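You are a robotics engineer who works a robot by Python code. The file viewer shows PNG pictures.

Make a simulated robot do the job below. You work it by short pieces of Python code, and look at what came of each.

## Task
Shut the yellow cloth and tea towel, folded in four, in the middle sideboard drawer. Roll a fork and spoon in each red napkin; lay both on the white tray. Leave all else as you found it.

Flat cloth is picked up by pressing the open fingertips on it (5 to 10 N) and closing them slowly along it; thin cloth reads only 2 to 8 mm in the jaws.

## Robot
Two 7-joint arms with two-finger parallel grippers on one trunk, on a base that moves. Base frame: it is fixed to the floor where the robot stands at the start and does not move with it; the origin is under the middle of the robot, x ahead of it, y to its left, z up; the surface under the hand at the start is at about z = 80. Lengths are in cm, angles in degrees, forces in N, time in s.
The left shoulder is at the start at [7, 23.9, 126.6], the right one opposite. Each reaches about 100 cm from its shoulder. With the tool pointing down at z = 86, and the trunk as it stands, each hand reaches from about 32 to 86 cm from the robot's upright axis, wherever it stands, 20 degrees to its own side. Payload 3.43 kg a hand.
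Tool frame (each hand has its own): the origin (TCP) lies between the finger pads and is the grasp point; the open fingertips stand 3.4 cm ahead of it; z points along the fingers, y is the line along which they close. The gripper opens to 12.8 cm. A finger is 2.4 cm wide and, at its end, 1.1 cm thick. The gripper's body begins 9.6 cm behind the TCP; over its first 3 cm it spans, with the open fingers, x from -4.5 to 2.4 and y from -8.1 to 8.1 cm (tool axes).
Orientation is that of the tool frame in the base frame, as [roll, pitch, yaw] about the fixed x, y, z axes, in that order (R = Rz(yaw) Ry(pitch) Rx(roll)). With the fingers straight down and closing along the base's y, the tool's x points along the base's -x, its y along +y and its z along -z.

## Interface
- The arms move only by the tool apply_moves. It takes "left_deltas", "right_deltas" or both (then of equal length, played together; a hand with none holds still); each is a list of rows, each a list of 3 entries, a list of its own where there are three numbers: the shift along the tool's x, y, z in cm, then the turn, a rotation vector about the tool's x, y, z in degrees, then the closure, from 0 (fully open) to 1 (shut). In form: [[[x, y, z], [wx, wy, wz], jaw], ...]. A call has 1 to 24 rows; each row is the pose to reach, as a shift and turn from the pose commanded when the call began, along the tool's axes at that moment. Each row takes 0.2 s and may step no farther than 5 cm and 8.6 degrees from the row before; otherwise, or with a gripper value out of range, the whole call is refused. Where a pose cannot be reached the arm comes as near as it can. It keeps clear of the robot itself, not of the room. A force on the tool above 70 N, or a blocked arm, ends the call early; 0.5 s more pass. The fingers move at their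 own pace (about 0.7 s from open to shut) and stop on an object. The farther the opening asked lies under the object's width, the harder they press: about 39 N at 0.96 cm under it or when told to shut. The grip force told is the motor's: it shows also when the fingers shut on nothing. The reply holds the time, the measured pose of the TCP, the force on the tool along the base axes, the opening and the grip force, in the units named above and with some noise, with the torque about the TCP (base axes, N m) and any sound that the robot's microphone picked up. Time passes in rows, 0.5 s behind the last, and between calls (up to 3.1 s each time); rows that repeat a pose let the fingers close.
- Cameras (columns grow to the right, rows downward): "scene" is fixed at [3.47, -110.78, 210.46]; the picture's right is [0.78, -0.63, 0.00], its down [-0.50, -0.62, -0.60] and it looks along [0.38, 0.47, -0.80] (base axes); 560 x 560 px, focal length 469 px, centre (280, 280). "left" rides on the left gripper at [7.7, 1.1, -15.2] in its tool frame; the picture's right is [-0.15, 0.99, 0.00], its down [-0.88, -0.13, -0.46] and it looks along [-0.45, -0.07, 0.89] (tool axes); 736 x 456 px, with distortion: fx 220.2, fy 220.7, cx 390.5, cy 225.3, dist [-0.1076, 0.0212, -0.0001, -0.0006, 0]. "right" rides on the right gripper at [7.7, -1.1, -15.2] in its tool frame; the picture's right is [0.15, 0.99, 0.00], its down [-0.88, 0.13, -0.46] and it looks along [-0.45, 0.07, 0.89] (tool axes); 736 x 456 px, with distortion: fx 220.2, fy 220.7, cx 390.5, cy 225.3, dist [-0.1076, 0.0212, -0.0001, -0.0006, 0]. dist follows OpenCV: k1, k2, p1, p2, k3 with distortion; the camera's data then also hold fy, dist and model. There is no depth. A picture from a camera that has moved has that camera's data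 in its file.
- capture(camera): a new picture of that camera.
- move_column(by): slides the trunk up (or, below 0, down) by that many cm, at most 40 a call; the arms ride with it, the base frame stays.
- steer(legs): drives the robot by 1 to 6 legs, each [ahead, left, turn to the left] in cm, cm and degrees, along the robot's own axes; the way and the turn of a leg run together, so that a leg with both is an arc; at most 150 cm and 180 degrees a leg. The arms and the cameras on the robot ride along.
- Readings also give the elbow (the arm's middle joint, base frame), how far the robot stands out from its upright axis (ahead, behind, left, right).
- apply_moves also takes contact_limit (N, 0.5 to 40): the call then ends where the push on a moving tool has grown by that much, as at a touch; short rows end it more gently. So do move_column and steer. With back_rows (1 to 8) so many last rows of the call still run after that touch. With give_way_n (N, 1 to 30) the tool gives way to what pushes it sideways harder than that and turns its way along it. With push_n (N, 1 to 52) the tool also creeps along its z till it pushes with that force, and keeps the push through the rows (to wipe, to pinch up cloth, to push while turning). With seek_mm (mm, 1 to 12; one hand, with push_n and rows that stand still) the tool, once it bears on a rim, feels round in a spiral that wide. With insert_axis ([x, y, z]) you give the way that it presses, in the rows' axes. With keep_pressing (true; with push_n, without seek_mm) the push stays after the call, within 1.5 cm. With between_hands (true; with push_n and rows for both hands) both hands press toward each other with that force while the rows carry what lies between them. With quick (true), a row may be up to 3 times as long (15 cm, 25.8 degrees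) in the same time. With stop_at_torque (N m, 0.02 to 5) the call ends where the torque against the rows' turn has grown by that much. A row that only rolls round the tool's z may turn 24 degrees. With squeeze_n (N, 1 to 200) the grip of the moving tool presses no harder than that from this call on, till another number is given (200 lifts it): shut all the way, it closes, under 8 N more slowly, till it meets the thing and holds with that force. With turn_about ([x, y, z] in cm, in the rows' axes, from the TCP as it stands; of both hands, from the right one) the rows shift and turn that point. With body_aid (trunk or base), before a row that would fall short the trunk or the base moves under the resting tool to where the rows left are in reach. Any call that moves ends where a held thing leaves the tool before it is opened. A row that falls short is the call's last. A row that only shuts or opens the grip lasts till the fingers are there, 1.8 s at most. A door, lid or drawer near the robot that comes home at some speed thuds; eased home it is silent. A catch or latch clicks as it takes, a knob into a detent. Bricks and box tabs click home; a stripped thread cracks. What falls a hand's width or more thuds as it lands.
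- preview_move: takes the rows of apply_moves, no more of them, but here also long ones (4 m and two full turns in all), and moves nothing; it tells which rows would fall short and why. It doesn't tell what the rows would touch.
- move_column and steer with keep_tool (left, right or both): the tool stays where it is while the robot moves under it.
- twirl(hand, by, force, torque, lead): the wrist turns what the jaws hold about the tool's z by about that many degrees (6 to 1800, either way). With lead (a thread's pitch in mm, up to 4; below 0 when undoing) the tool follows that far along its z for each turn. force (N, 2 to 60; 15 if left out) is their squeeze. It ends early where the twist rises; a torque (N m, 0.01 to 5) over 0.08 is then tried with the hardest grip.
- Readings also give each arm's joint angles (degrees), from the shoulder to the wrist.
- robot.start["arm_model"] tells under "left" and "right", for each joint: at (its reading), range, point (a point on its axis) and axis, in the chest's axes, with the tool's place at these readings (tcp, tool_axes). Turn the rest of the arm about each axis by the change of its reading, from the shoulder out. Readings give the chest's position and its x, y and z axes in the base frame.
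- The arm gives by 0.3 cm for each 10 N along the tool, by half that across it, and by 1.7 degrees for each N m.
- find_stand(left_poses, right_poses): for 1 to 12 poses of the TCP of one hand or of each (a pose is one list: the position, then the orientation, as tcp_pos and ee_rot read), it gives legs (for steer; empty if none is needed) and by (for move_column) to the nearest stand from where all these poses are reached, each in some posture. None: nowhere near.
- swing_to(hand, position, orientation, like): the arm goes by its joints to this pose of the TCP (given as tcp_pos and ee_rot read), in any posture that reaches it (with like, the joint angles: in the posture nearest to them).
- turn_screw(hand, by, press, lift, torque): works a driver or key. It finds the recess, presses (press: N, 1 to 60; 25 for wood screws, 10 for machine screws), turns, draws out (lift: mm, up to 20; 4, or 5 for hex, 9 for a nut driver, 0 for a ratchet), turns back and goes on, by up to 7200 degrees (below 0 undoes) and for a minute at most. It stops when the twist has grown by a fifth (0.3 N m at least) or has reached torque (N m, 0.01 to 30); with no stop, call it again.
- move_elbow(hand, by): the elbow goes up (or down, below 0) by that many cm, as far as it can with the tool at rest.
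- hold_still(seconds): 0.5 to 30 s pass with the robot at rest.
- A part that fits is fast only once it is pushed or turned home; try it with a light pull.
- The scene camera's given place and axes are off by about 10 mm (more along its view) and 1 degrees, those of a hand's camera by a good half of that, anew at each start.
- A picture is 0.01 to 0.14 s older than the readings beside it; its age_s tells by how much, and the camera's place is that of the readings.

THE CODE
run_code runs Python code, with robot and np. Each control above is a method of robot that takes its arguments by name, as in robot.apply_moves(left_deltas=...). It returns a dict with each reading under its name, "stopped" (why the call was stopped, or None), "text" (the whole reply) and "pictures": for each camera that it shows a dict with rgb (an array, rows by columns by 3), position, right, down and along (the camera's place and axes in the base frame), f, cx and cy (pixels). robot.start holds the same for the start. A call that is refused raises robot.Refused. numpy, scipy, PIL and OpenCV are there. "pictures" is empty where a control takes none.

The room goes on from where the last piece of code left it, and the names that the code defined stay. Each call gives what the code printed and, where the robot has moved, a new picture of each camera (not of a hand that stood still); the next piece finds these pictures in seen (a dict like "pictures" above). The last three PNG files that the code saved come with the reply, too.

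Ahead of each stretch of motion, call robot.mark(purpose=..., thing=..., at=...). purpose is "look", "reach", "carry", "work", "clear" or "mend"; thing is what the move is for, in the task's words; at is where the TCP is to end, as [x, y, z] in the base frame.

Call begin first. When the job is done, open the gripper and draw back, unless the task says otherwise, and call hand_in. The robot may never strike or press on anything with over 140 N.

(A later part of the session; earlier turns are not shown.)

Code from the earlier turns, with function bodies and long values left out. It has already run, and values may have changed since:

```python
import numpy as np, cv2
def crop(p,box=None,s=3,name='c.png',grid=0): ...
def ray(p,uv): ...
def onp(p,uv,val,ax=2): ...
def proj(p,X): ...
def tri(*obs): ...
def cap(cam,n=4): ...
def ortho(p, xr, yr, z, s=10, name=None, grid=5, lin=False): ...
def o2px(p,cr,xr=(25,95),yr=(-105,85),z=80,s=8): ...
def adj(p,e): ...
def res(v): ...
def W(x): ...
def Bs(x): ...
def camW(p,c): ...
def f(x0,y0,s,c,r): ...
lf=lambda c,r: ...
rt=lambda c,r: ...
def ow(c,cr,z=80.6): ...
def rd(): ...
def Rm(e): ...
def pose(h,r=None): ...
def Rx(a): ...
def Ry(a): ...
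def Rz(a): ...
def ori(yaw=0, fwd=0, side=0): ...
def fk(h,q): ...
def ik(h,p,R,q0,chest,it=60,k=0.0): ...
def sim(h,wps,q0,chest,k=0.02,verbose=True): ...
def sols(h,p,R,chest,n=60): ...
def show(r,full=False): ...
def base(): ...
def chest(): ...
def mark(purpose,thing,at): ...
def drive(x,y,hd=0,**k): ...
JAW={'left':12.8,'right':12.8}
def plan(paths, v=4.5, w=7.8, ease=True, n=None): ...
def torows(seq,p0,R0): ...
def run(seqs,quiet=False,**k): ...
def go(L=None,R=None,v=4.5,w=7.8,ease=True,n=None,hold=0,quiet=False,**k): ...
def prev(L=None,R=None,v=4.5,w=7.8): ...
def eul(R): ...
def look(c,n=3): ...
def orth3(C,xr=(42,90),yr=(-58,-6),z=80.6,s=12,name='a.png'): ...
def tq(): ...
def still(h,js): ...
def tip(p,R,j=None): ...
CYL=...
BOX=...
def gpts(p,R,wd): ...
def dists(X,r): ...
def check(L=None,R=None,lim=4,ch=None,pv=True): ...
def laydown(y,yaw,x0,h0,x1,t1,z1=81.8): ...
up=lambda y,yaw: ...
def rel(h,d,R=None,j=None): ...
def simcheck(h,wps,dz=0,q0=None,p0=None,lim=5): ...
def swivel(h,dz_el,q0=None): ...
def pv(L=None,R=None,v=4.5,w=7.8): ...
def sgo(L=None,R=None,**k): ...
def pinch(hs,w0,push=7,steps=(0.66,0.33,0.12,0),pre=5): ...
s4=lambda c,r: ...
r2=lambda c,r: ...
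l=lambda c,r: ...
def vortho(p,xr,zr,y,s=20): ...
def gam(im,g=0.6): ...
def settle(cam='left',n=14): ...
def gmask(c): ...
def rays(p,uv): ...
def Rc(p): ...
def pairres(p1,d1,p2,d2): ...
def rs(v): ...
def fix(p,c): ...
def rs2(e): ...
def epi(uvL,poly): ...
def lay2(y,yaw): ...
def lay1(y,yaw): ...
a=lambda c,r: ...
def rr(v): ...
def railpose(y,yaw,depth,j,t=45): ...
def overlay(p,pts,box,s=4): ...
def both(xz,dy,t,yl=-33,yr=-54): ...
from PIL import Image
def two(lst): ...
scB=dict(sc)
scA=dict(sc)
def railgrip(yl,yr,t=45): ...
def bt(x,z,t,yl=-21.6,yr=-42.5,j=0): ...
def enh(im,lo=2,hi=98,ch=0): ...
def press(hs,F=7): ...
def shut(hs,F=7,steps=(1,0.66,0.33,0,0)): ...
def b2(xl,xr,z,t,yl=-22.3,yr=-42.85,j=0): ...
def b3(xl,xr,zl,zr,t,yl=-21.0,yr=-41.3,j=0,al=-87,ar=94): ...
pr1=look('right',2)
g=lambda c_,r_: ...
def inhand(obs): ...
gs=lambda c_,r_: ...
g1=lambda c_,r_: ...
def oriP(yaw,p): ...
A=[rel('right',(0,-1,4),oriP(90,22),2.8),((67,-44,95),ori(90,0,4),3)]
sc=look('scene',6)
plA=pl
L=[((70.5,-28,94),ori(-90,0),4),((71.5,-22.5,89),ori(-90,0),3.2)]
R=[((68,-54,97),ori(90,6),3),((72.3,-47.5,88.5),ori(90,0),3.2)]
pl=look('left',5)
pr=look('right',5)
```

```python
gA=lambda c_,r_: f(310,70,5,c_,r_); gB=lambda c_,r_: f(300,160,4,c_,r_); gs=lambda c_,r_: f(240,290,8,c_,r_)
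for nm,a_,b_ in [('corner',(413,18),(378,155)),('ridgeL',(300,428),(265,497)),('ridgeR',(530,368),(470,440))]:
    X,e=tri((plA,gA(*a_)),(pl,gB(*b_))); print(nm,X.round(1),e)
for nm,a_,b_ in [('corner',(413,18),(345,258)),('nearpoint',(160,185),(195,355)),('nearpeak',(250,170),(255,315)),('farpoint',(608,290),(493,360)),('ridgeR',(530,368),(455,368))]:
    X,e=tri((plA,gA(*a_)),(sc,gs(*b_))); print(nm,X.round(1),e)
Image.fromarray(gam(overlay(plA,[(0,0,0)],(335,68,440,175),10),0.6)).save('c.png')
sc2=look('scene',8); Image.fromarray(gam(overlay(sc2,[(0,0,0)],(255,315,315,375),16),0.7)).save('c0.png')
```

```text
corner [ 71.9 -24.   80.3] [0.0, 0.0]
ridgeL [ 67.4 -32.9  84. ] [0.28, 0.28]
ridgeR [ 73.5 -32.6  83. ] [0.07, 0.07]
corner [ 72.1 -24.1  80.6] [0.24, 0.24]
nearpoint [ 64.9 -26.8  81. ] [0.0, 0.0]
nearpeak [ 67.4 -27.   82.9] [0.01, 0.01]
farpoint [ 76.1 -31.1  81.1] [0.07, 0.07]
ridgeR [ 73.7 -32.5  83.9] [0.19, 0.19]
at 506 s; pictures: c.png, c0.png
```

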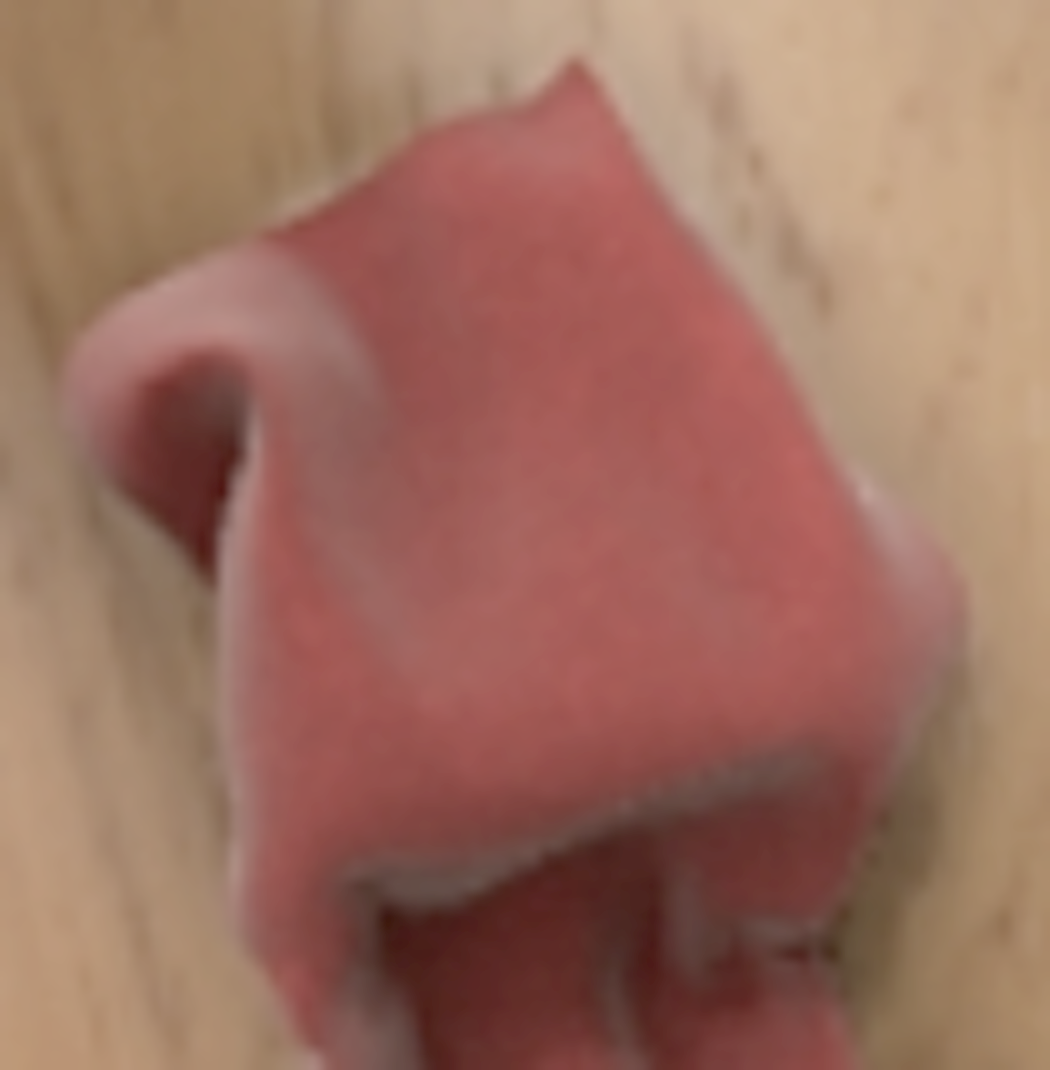

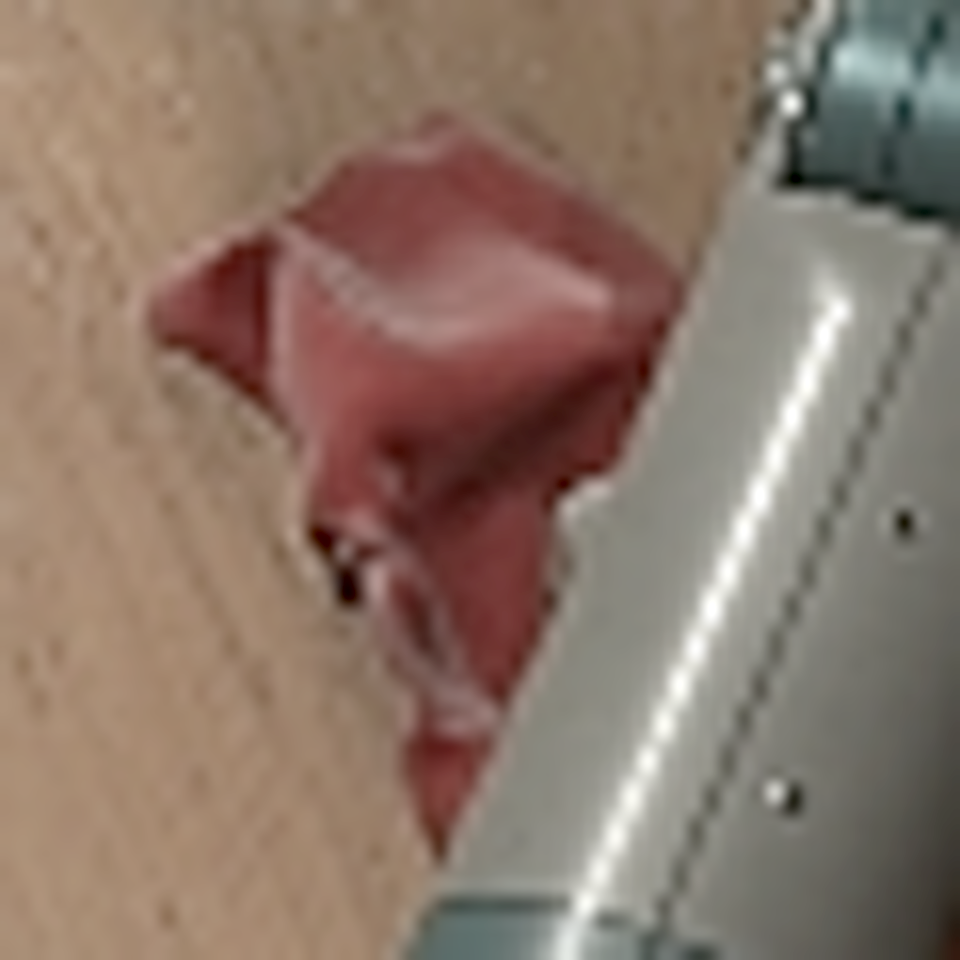

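```python
sc=look('scene',4); pl=look('left'); pr=look('right')
crop(sc,None,2,'a.png'); crop(pl,None,2,'b.png'); crop(pr,None,2,'c.png')
show(rd()); print(base(),chest())
```

```text
t 505.7 stopped: None
  l [ 71.54 -22.43  88.95] z [-0.   -0.01 -1.  ] y [ 1. -0. -0.] F [ 0.8 -1.1  0.3] w 3.3 gf 0.1 q [  82   15 -109   72   89  -67  -33] elb [ 51.   2. 126.]
  r [ 72.34 -47.48  88.47] z [ 0. -0. -1.] y [-1.  0. -0.] F [-0.2 -0.5  1. ] w 3.23 gf 0.0 q [ 68  27 -84  76  72 -82 -40] elb [ 48. -71. 118.]
  | left joints allow a turn about the tool's z of: [130.0, -200.0]
  | right joints allow a turn about the tool's z of: [270.0, -130.0]
(array([  3.37, -30.86]), 1.1500000000000021) [  4.07 -30.77 132.59]
at 506 s; pictures: a.png, b.png, c.png
```

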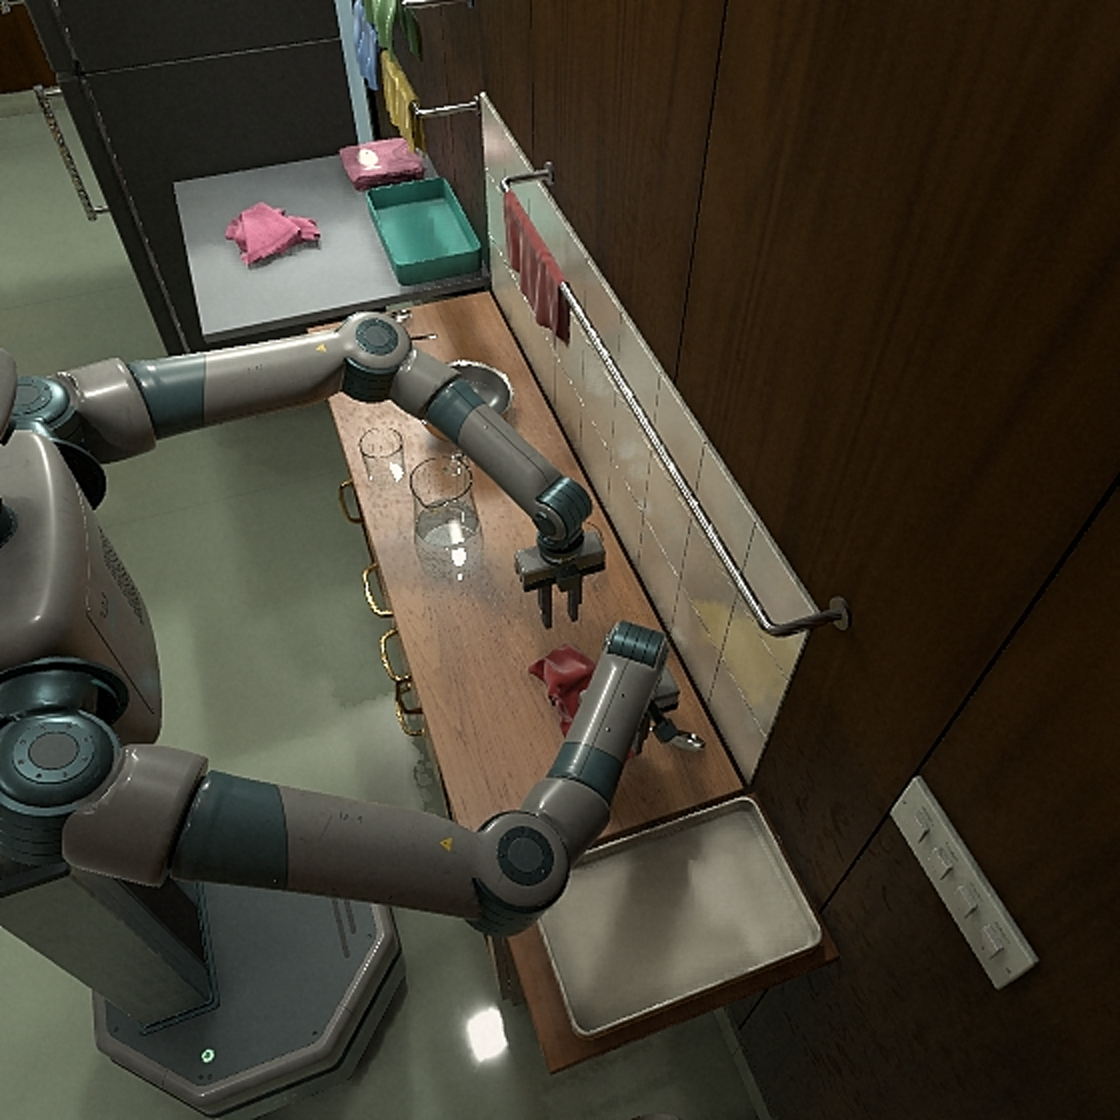

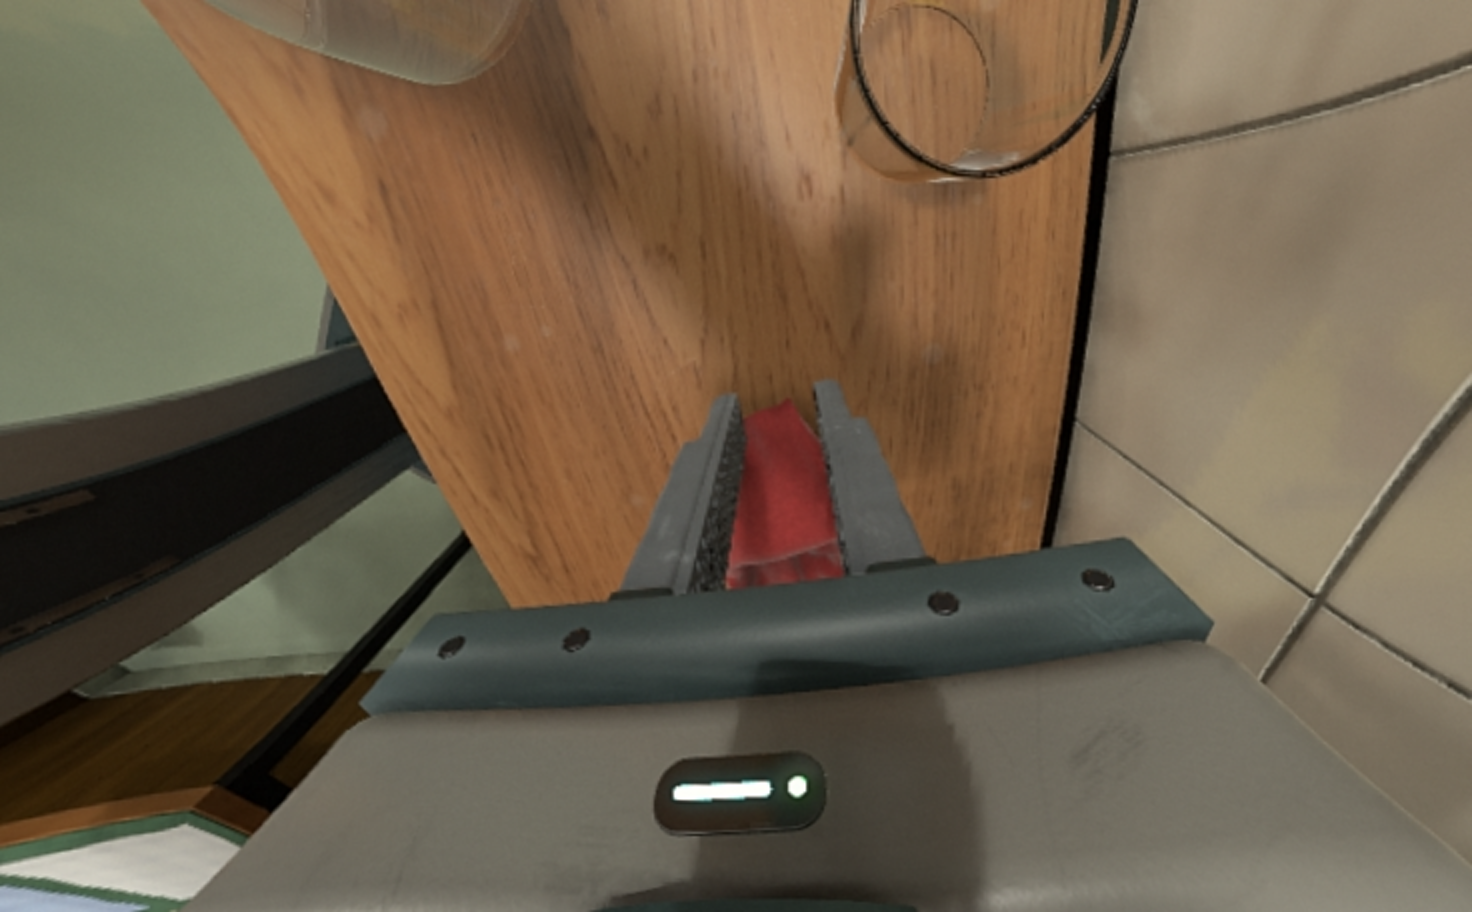

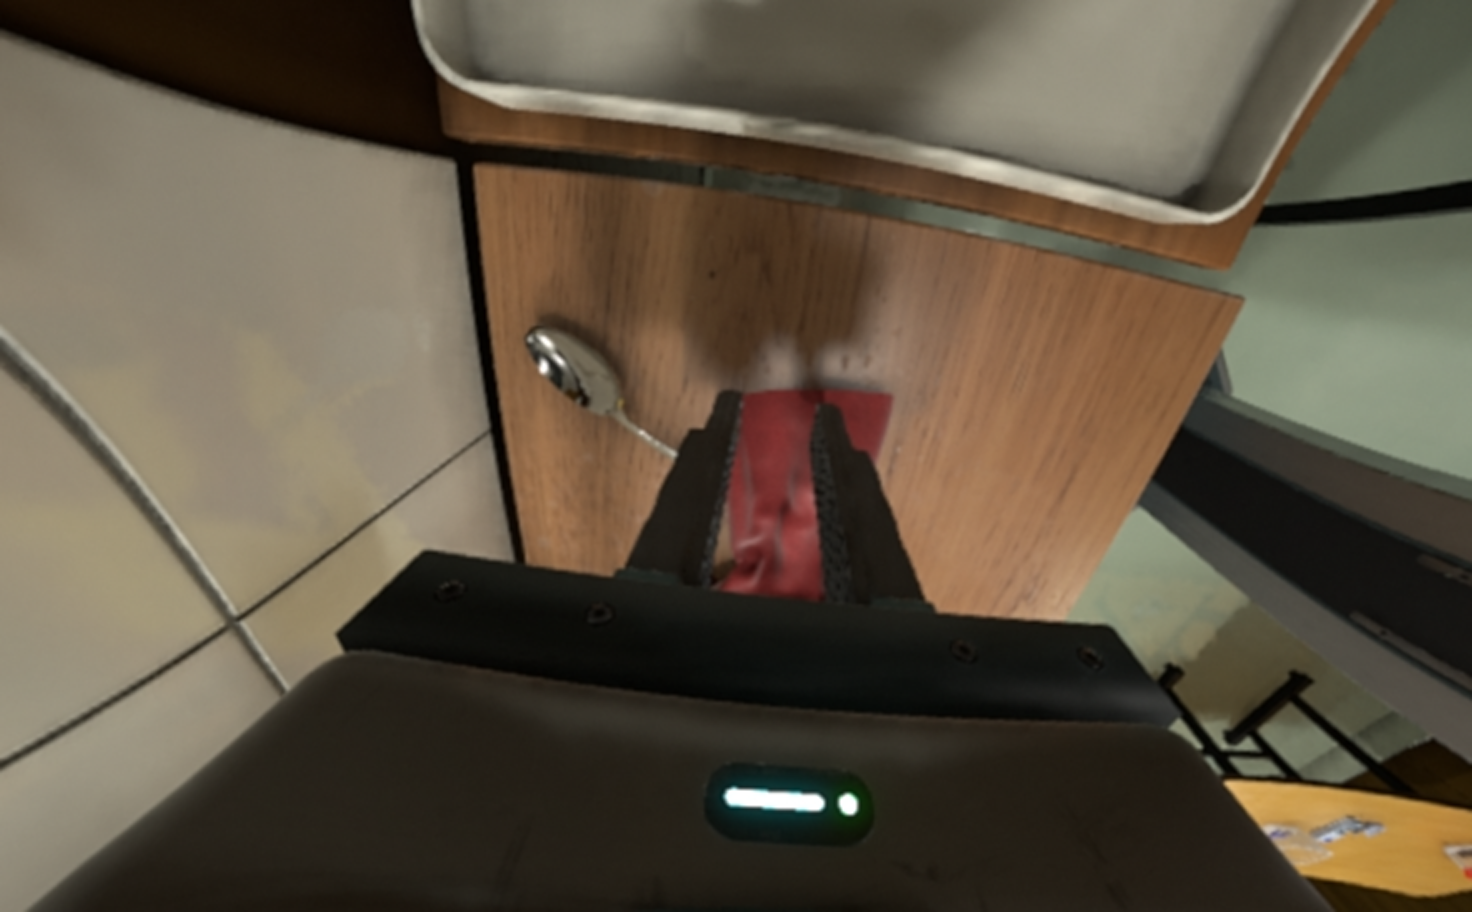

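```python
G=dict(globals())
for k,v in G.items():
    if isinstance(v,dict) and 'rgb' in v: print(k,v['rgb'].shape,np.round(v.get('position'),1))
    elif isinstance(v,dict) and any(isinstance(x,dict) and 'rgb' in x for x in v.values()): print('dict',k,{kk:np.round(x['position'],0) for kk,x in v.items() if isinstance(x,dict) and 'rgb' in x})
crop(sc,(250,305,370,395),9,'a.png',grid=10)
crop(pl,(330,180,460,310),7,'b.png',grid=10)
crop(pr,(330,180,460,310),7,'c.png',grid=10)
```

```text
dict seen {'scene': array([   3., -111.,  210.]), 'right': array([ 51., -76., 104.]), 'left': array([ 64., -38., 104.])}
dict P0 {'scene': array([   3., -111.,  210.]), 'right': array([ 29., -25., 154.]), 'left': array([ 42.,  17., 158.])}
dict A0 {'scene': array([   3., -111.,  210.]), 'left': array([ 42.,  17., 158.]), 'right': array([ 29., -25., 154.])}
dict B0 {'scene': array([   4., -111.,  210.]), 'left': array([ 42.,  17., 158.]), 'right': array([ 29., -25., 154.])}
dict C0 {'scene': array([  40., -103.,  210.]), 'left': array([ 34.,  30., 158.]), 'right': array([ 36., -14., 154.])}
sc (560, 560, 3) [  41.2 -104.1  210.7]
dict C1 {'left': array([ 45., -13., 158.]), 'right': array([ 33., -55., 154.]), 'scene': array([  40., -103.,  210.])}
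C2 (456, 736, 3) [22.4 15.1 59.9]
C3 (456, 736, 3) [ 65.5  -9.9 115.3]
dict C4 {'left': array([ 65., -10., 115.]), 'right': array([ 50., -58., 125.]), 'scene': array([  40., -103.,  210.])}
dict C5 {'left': array([ 68., -11.,  99.]), 'right': array([ 68., -53.,  99.])}
dict C6 {'left': array([ 70., -11., 114.]), 'right': array([ 70., -53., 114.]), 'scene': array([  40., -103.,  210.])}
dict C7 {'left': array([ 39., -11.,  94.]), 'right': array([ 39., -54.,  94.]), 'scene': array([  40., -103.,  210.])}
dict C8 {'left': array([ 36., -13.,  99.]), 'right': array([ 36., -54.,  97.]), 'scene': array([  40., -103.,  210.])}
dict C9 {'left': array([ 51., -31., 100.]), 'right': array([ 55., -66., 119.]), 'scene': array([  40., -103.,  210.])}
dict C10 {'left': array([ 51., -31.,  99.]), 'right': array([ 55., -66., 119.])}
dict C11 {'left': array([ 50., -31., 115.]), 'right': array([ 55., -66., 119.]), 'scene': array([  40., -103.,  210.])}
dict C12 {'left': array([26., 20., 73.]), 'scene': array([  40., -103.,  210.])}
dict C13 {'left': array([27., -0., 52.]), 'scene': array([  40., -103.,  210.])}
dict C14 {'left': array([27.,  1., 53.]), 'scene': array([  40., -103.,  210.])}
dict C15 {'left': array([27.,  9., 71.]), 'scene': array([  40., -103.,  210.])}
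dict C16 {'left': array([36., 25., 56.]), 'scene': array([  40., -103.,  210.])}
dict C17 {'left': array([36., 25., 53.])}
dict C18 {'left': array([35.,  4., 66.]), 'scene': array([  40., -103.,  210.])}
dict C19 {'left': array([ 59.,  -5., 132.]), 'scene': array([  40., -103.,  210.]), 'right': array([ 51., -86., 128.])}
dict C20 {'left': array([ 59.,  -5., 132.]), 'scene': array([  40., -103.,  210.])}
dict C21 {'left': array([ 58., -45., 103.]), 'scene': array([  40., -103.,  210.])}
dict C22 {'left': array([ 58., -47., 103.])}
dict C23 {'left': array([ 54., -35., 112.]), 'scene': array([  40., -103.,  210.])}
dict C24 {'left': array([ 68., -24.,  99.])}
dict C25 {'left': array([ 53., -19., 143.]), 'scene': array([  40., -103.,  210.])}
dict N0 {'scene': array([  41., -104.,  211.]), 'left': array([ 34.,  30., 158.]), 'right': array([ 35., -14., 154.])}
L12 (456, 736, 3) [26.1 20.3 73.1]
dict K25 {'left': array([ 53., -20., 143.]), 'scene': array([  41., -104.,  211.])}
dict K26 {'left': array([ 53., -19., 143.]), 'right': array([ 31., -28., 108.]), 'scene': array([  41., -104.,  211.])}
dict K27 {'left': array([ 53., -19., 143.]), 'right': array([ 36., -27., 105.])}
dict K28 {'left': array([ 55., -12., 131.]), 'right': array([ 55., -53., 130.]), 'scene': array([  41., -104.,  211.])}
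dict K29 {'left': array([ 31., -11.,  94.]), 'right': array([ 31., -54.,  93.]), 'scene': array([  41., -104.,  211.])}
dict K30 {'left': array([ 53., -14., 110.]), 'right': array([ 56., -52., 110.]), 'scene': array([  41., -104.,  211.])}
dict K31 {'left': array([ 55., -13.,  99.]), 'right': array([ 61., -52.,  99.])}
dict K32 {'left': array([ 66., -12., 114.]), 'right': array([ 65., -53., 114.]), 'scene': array([  41., -104.,  211.])}
dict K33 {'left': array([ 38., -11.,  93.]), 'right': array([ 38., -53.,  93.]), 'scene': array([  41., -104.,  211.])}
dict K34 {'left': array([ 50., -31., 100.]), 'scene': array([  41., -104.,  211.])}
dict K35 {'left': array([ 49., -31.,  99.])}
dict K36 {'left': array([ 48., -31., 115.]), 'scene': array([  41., -104.,  211.])}
dict K37 {'left': array([26., -1., 62.]), 'scene': array([  41., -104.,  211.])}
dict K38 {'left': array([26., 22., 70.]), 'scene': array([  41., -104.,  211.])}
dict K39 {'left': array([26.,  5., 62.]), 'scene': array([  41., -104.,  211.])}
dict K40 {'left': array([26., 18., 53.]), 'scene': array([  41., -104.,  211.])}
dict K41 {'left': array([26.,  9., 69.]), 'scene': array([  41., -104.,  211.])}
KR (456, 736, 3) [ 54.8 -66.  131.2]
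KS (560, 560, 3) [  41.2 -104.1  210.7]
dict K42 {'left': array([ 66., -26., 146.]), 'right': array([ 66., -62., 146.])}
dict K43 {'left': array([ 70., -25., 142.]), 'right': array([ 70., -62., 142.])}
dict K44 {'left': array([ 69., -26., 144.]), 'right': array([ 68., -62., 143.])}
dict K45 {'left': array([ 69., -25., 144.])}
dict K46 {'left': array([ 53., -25., 156.]), 'right': array([ 53., -61., 156.]), 'scene': array([  41., -104.,  211.])}
pl (456, 736, 3) [ 72.8 -15.  104.1]
pr (456, 736, 3) [ 73.  -55.5 103.5]
pl0 (456, 736, 3) [ 54.5 -29.7  98.7]
scB (560, 560, 3) [  41.2 -104.1  210.7]
scA (560, 560, 3) [ 30.8 -97.4 213.6]
plA (456, 736, 3) [ 70.8 -28.7 112.1]
pr0 (456, 736, 3) [ 67.  -40.5  99.2]
pr1 (456, 736, 3) [ 66.9 -40.6  99.2]
sc2 (560, 560, 3) [  41.2 -104.1  210.7]
at 506 s; pictures: a.png, b.png, c.png
```

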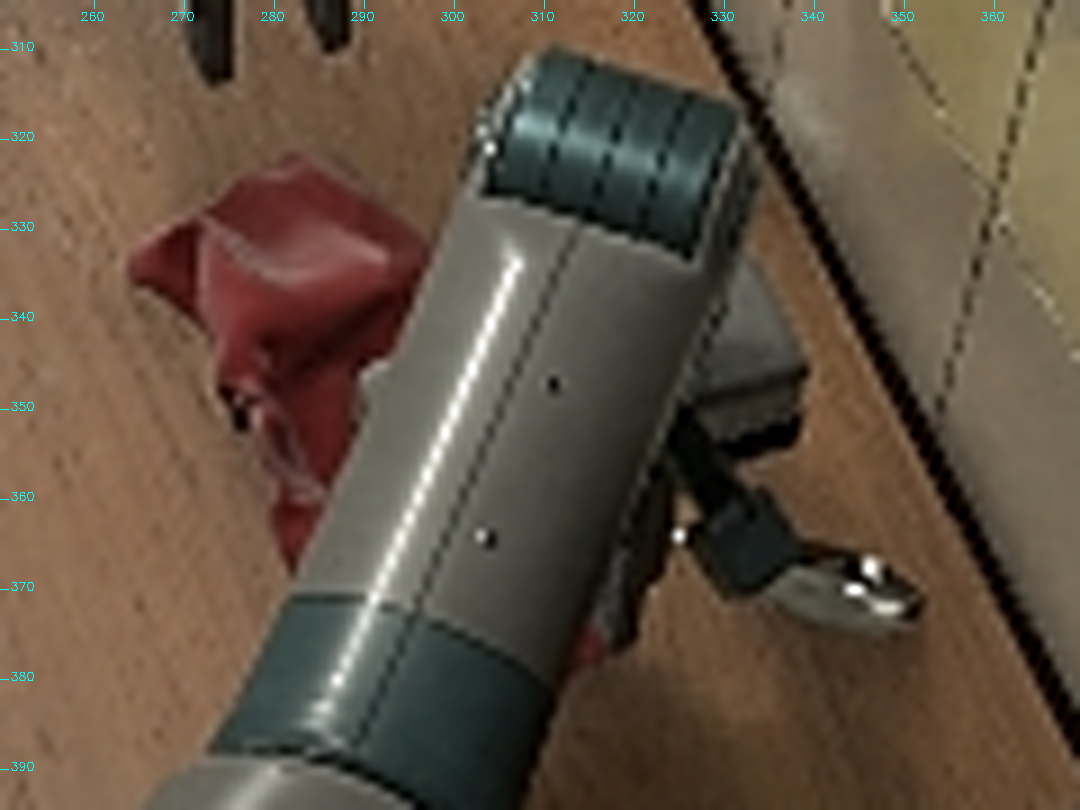

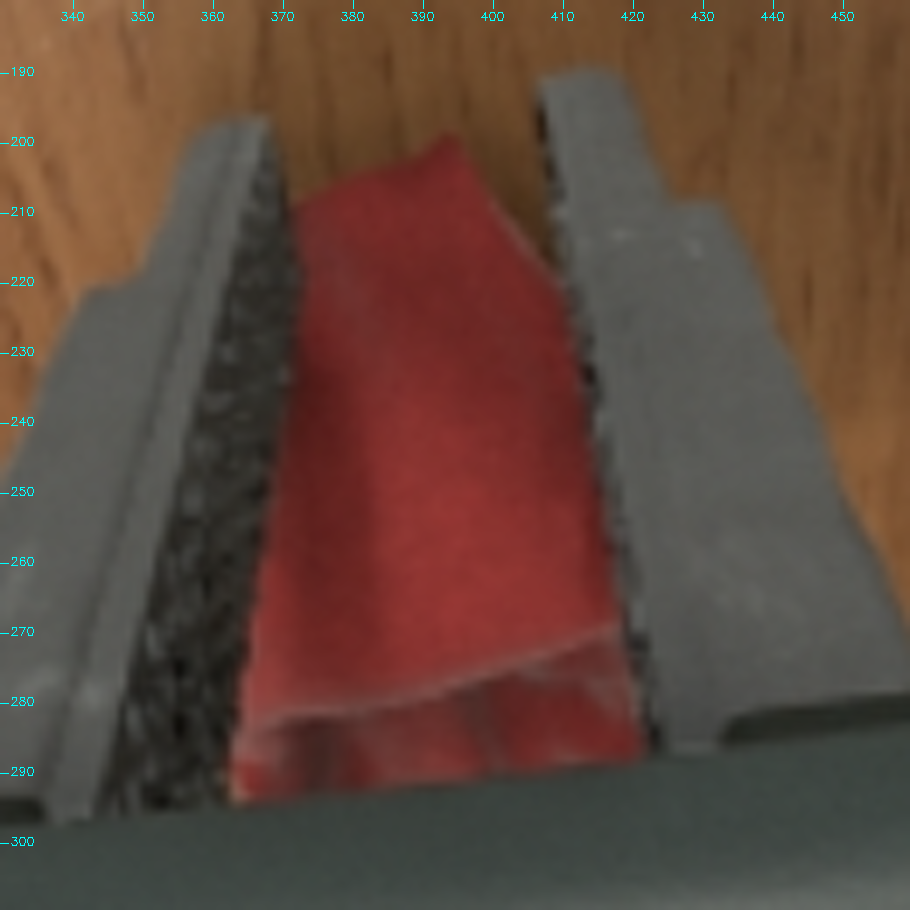

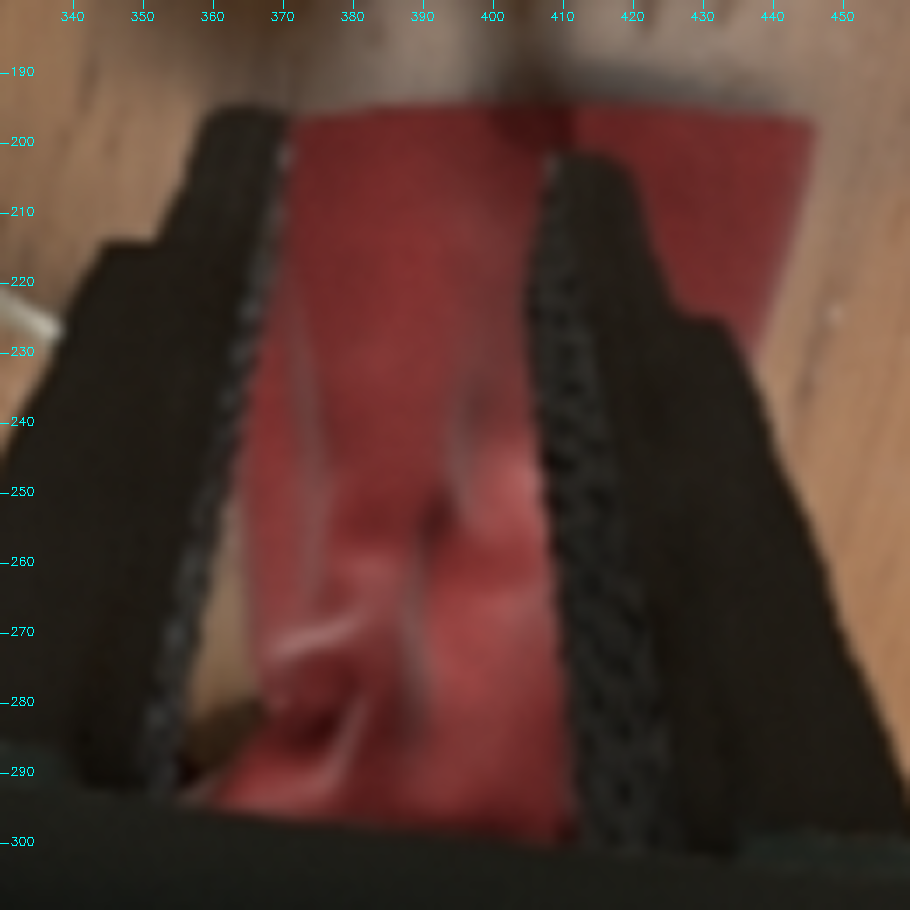

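```python
Image.fromarray(np.hstack([cv2.resize(p['rgb'][300:400,250:370],None,fx=5,fy=5,interpolation=cv2.INTER_CUBIC) for p in (scB,sc2,scA)])).save('a.png')
crop(plA,None,2,'b.png'); crop(pr1,None,2,'c.png')
```

```text
at 506 s; pictures: a.png, b.png, c.png
```

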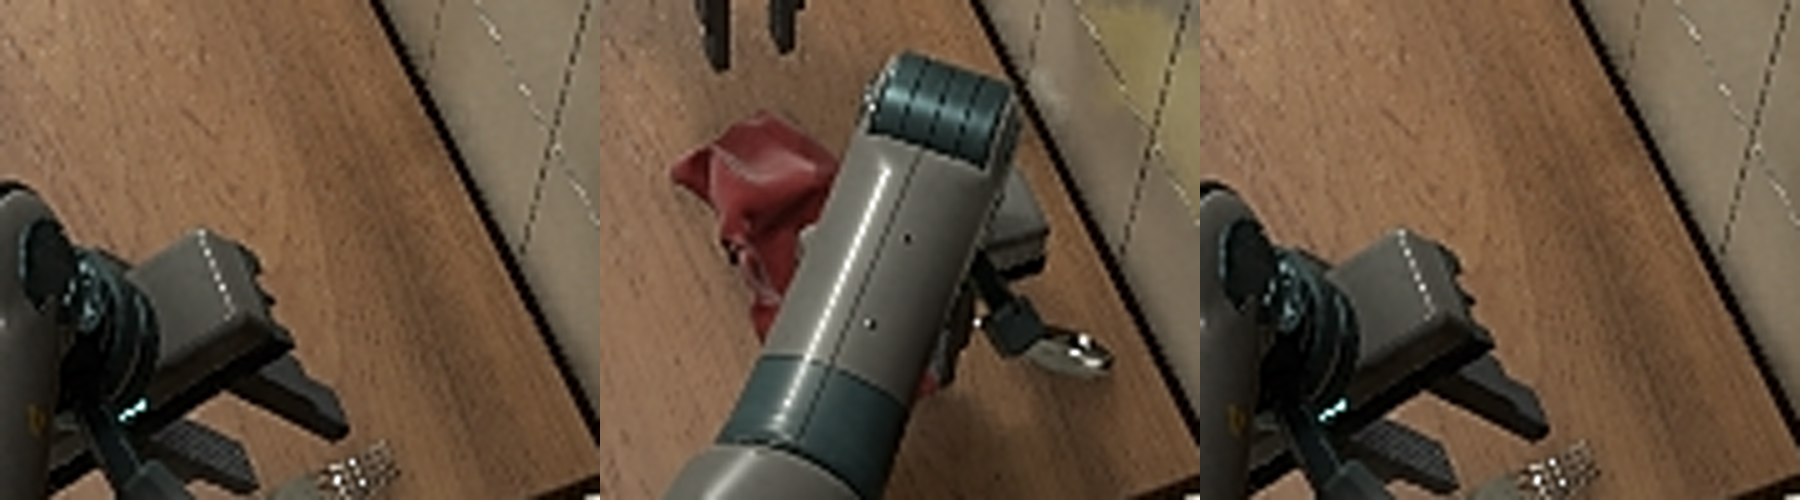

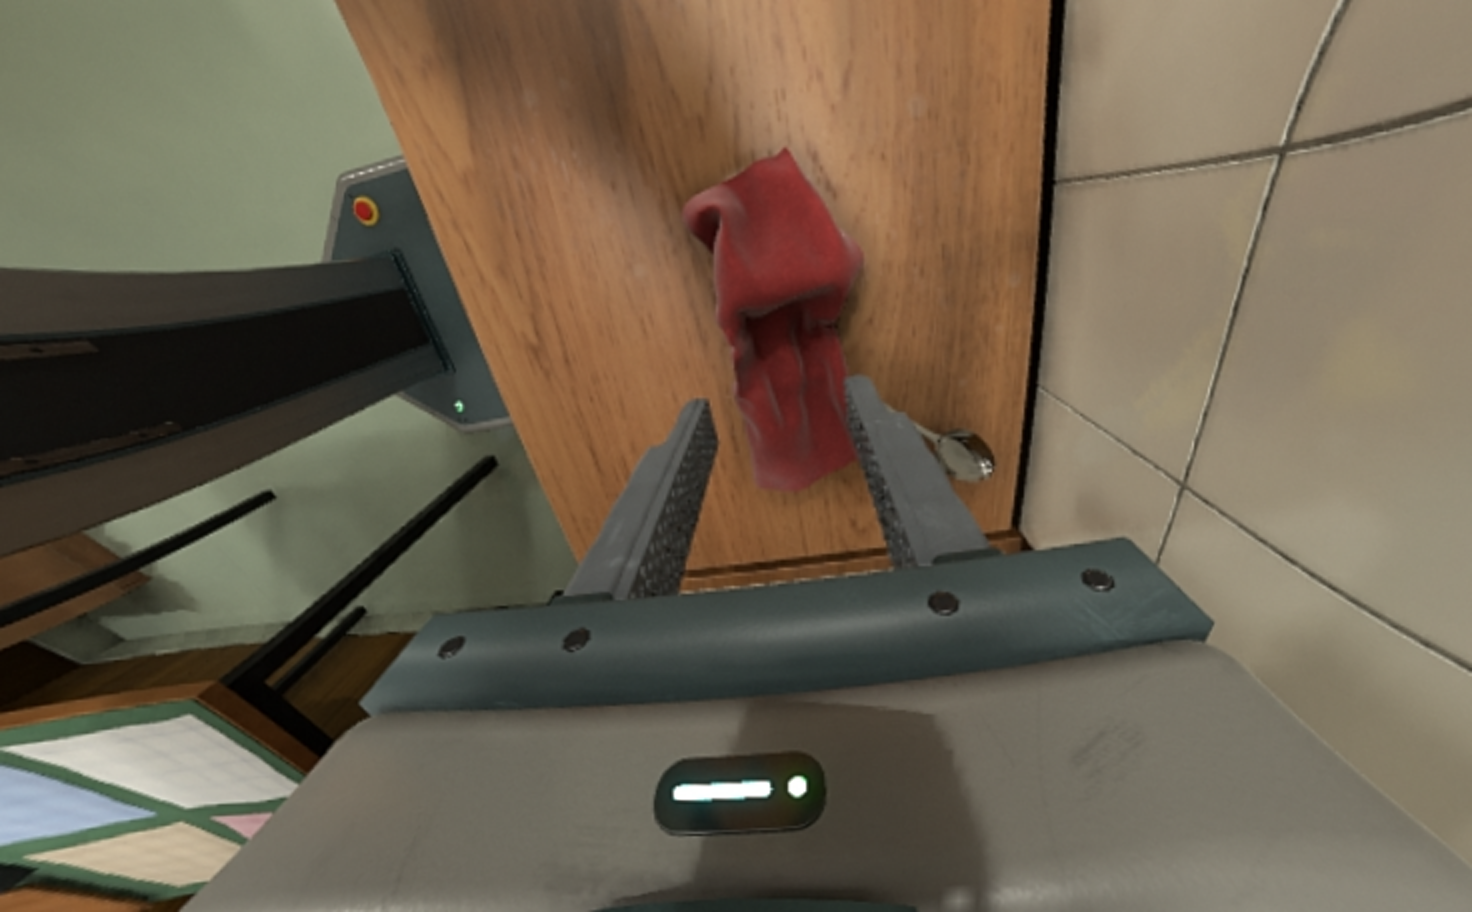

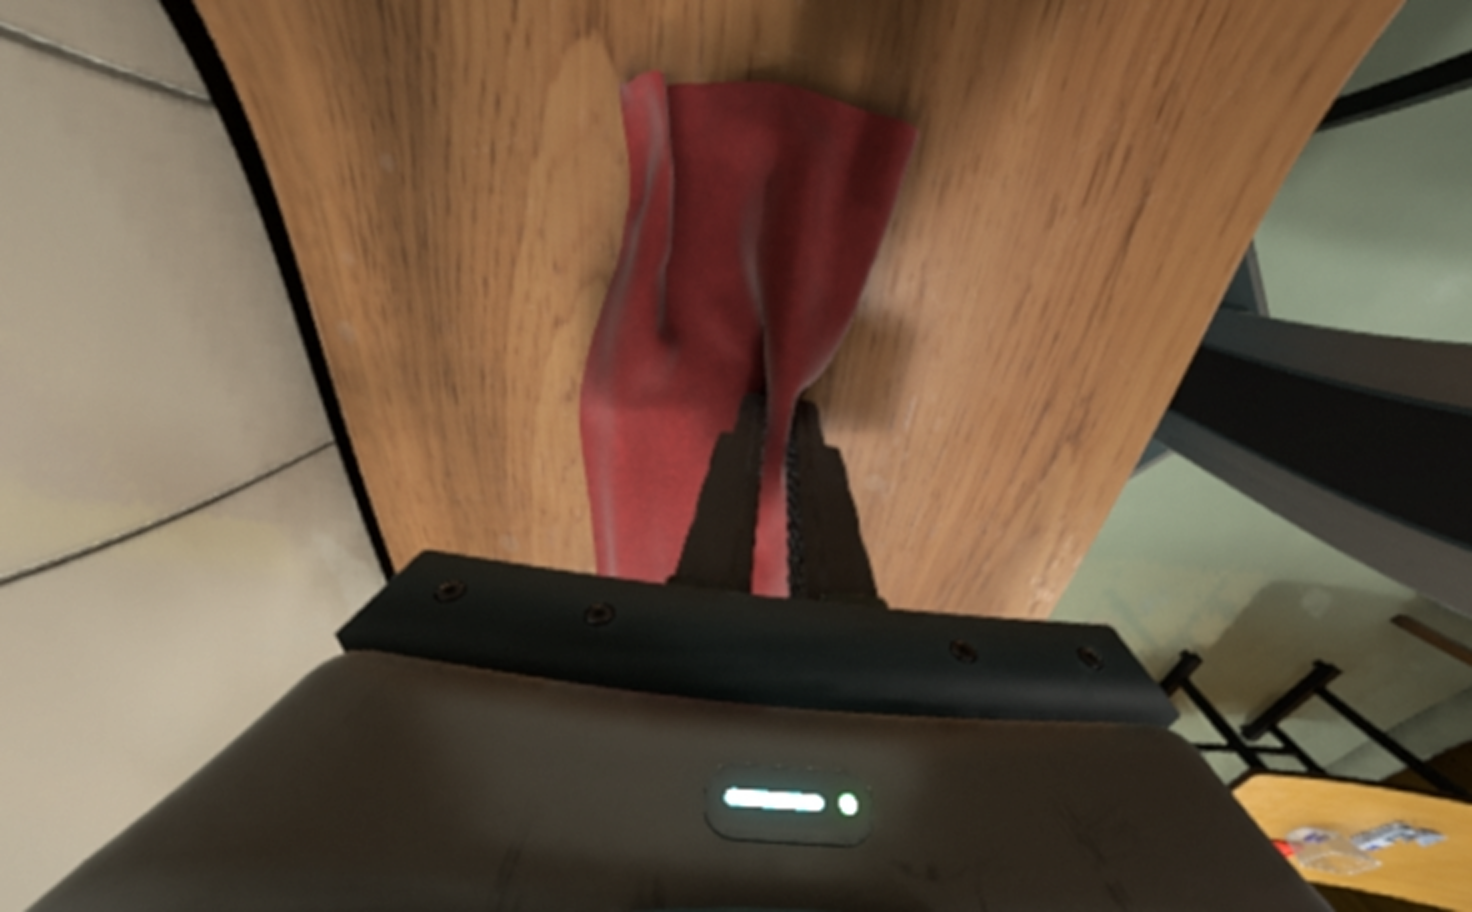

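```python
crop(gam(plA['rgb'],0.75) if 'gam' in globals() else plA,(325,60,505,260),6,'a.png',grid=10)
ortho(plA,(58,88),(-54,-18),80.6,28,'b.png')
```

```text
at 506 s; pictures: a.png, b.png
```

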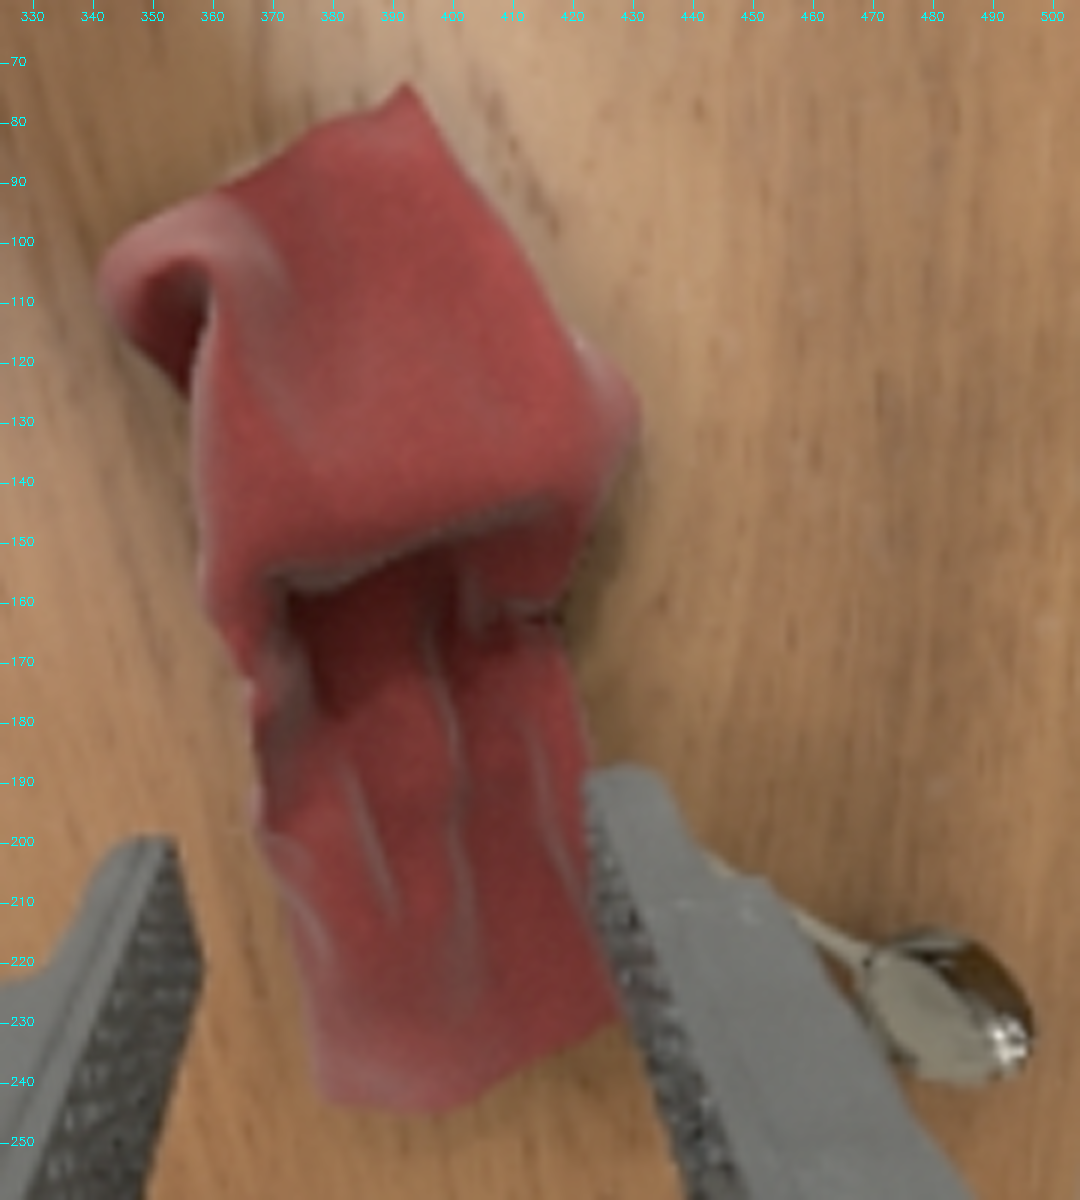

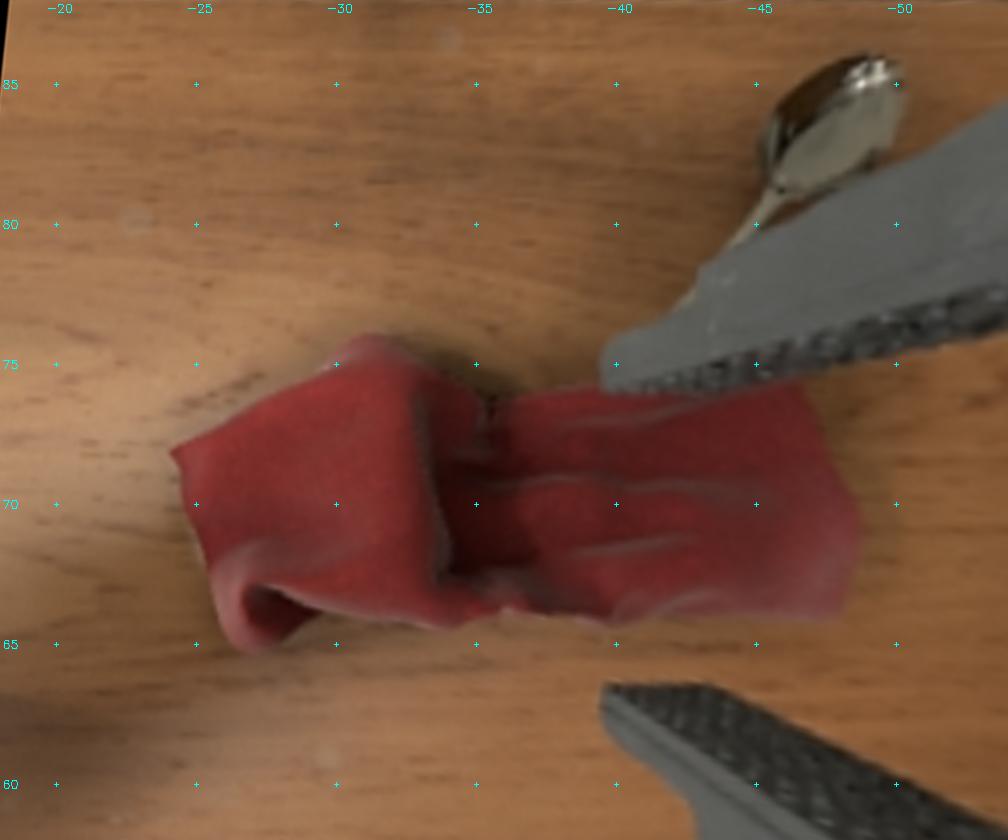

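```python
print('L corner',tri((plA,(392.5,74)),(pl,(394,199)),(sc,(282.5,322))))
for uv in [(394,199),(400,209),(410,221),(372,209),(385,203)]: print(uv,onp(pl,uv,80.5).round(1))
for uv in [(372,196),(400,194),(446,197),(364,250),(367,275),(375,250)]: print(uv,onp(pr,uv,80.5).round(1))
for uv in [(428,229),(418,168),(422,190)]: print(uv,onp(plA,uv,80.5).round(1))
print(JAW, BOX.keys(), CYL)
```

```text
L corner (array([ 72.02, -24.11,  80.43]), [0.11, 0.16, 0.27])
(394, 199) [ 71.9 -24.   80.5]
(400, 209) [ 72.4 -25.3  80.5]
(410, 221) [ 73.4 -27.1  80.5]
(372, 209) [ 69.2 -24.8  80.5]
(385, 203) [ 70.8 -24.3  80.5]
(372, 196) [ 74.  -47.2  80.5]
(400, 194) [ 71.  -47.8  80.5]
(446, 197) [ 65.9 -48.2  80.5]
(364, 250) [ 74.3 -40.   80.5]
(367, 275) [ 73.5 -36.1  80.5]
(375, 250) [ 72.9 -40.2  80.5]
(428, 229) [ 74.4 -46.6  80.5]
(418, 168) [ 73.8 -36.4  80.5]
(422, 190) [ 74.  -39.8  80.5]
{'left': np.float64(3.2), 'right': np.float64(3.2)} dict_keys(['wall', 'top', 'rail', 'tray', 'side', 'nap1', 'tophandle', 'doorR']) {'jug': (59, -0.5, 6.6, 101.3), 'jughandle': (64, 5.5, 3.5, 100), 'glassB': (78.8, -10.4, 4.1, 89.5), 'glassF': (52.7, 23, 4.1, 89.5), 'bowl': (70.3, 30.4, 10.2, 89.5)}
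at 506 s; pictures: none, as the robot has not moved
```

```python
L=[((71.5,-26.0,87),ori(-68),2.6),((71.5,-26.4,85.0),ori(-62),2.6)]; R=[((72.6,-45.2,86.8),ori(90),2.6),((72.6,-44.9,85.0),ori(90),2.6)]
check(L,R)
```

```text
left ikerr 0.0 q [  78.    9. -110.   64.   88.  -66.   -5.] elb [ 52.  -3. 123.] {'top': (1.6, '9/9')}
right ikerr 0.0 q [ 66.  23. -84.  69.  70. -79. -41.] elb [ 49. -67. 116.] {'top': (1.6, '9/9')}
5 rows: every row is in reach
at 506 s; pictures: scene
```

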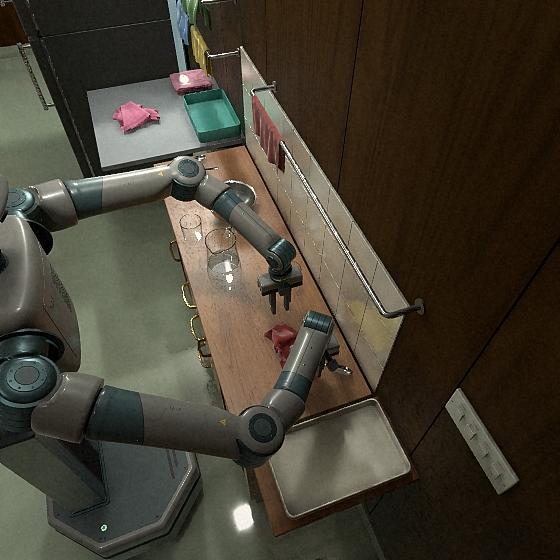

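```python
mark('mend','red napkin',(71.5,-26.4,83.8))
go(L,R,quiet=True)
go([((71.5,-26.4,83.75),ori(-62),2.6)],[((72.6,-44.9,83.9),ori(90),2.6)],n=3,contact_limit=5)
pl=look('left'); pr=look('right'); sc=look('scene')
crop(pl,(270,90,520,310),4,'a.png'); crop(pr,(270,90,520,310),4,'b.png'); crop(sc,(250,305,370,395),7,'c.png')
```

```text
t 508.3 stopped: None
  l [ 71.52 -26.41  83.72] z [-0.  0. -1.] y [0.88 0.47 0.  ] F [-0.3  0.1  0.9] w 2.59 gf 0.2 q [  77    8 -110   63   87  -65   -5] elb [ 52.  -3. 122.]
  r [ 72.64 -44.88  83.93] z [ 0.  0. -1.] y [-1.   -0.01 -0.  ] F [ 0.2 -0.6  0.9] w 2.62 gf 0.0 q [ 66  23 -86  70  70 -77 -41] elb [ 48. -67. 116.]
  | left joints allow a turn about the tool's z of: [160.0, -180.0]
  | right joints allow a turn about the tool's z of: [260.0, -130.0]
at 509 s; pictures: scene, right, left, a.png, b.png, c.png
```

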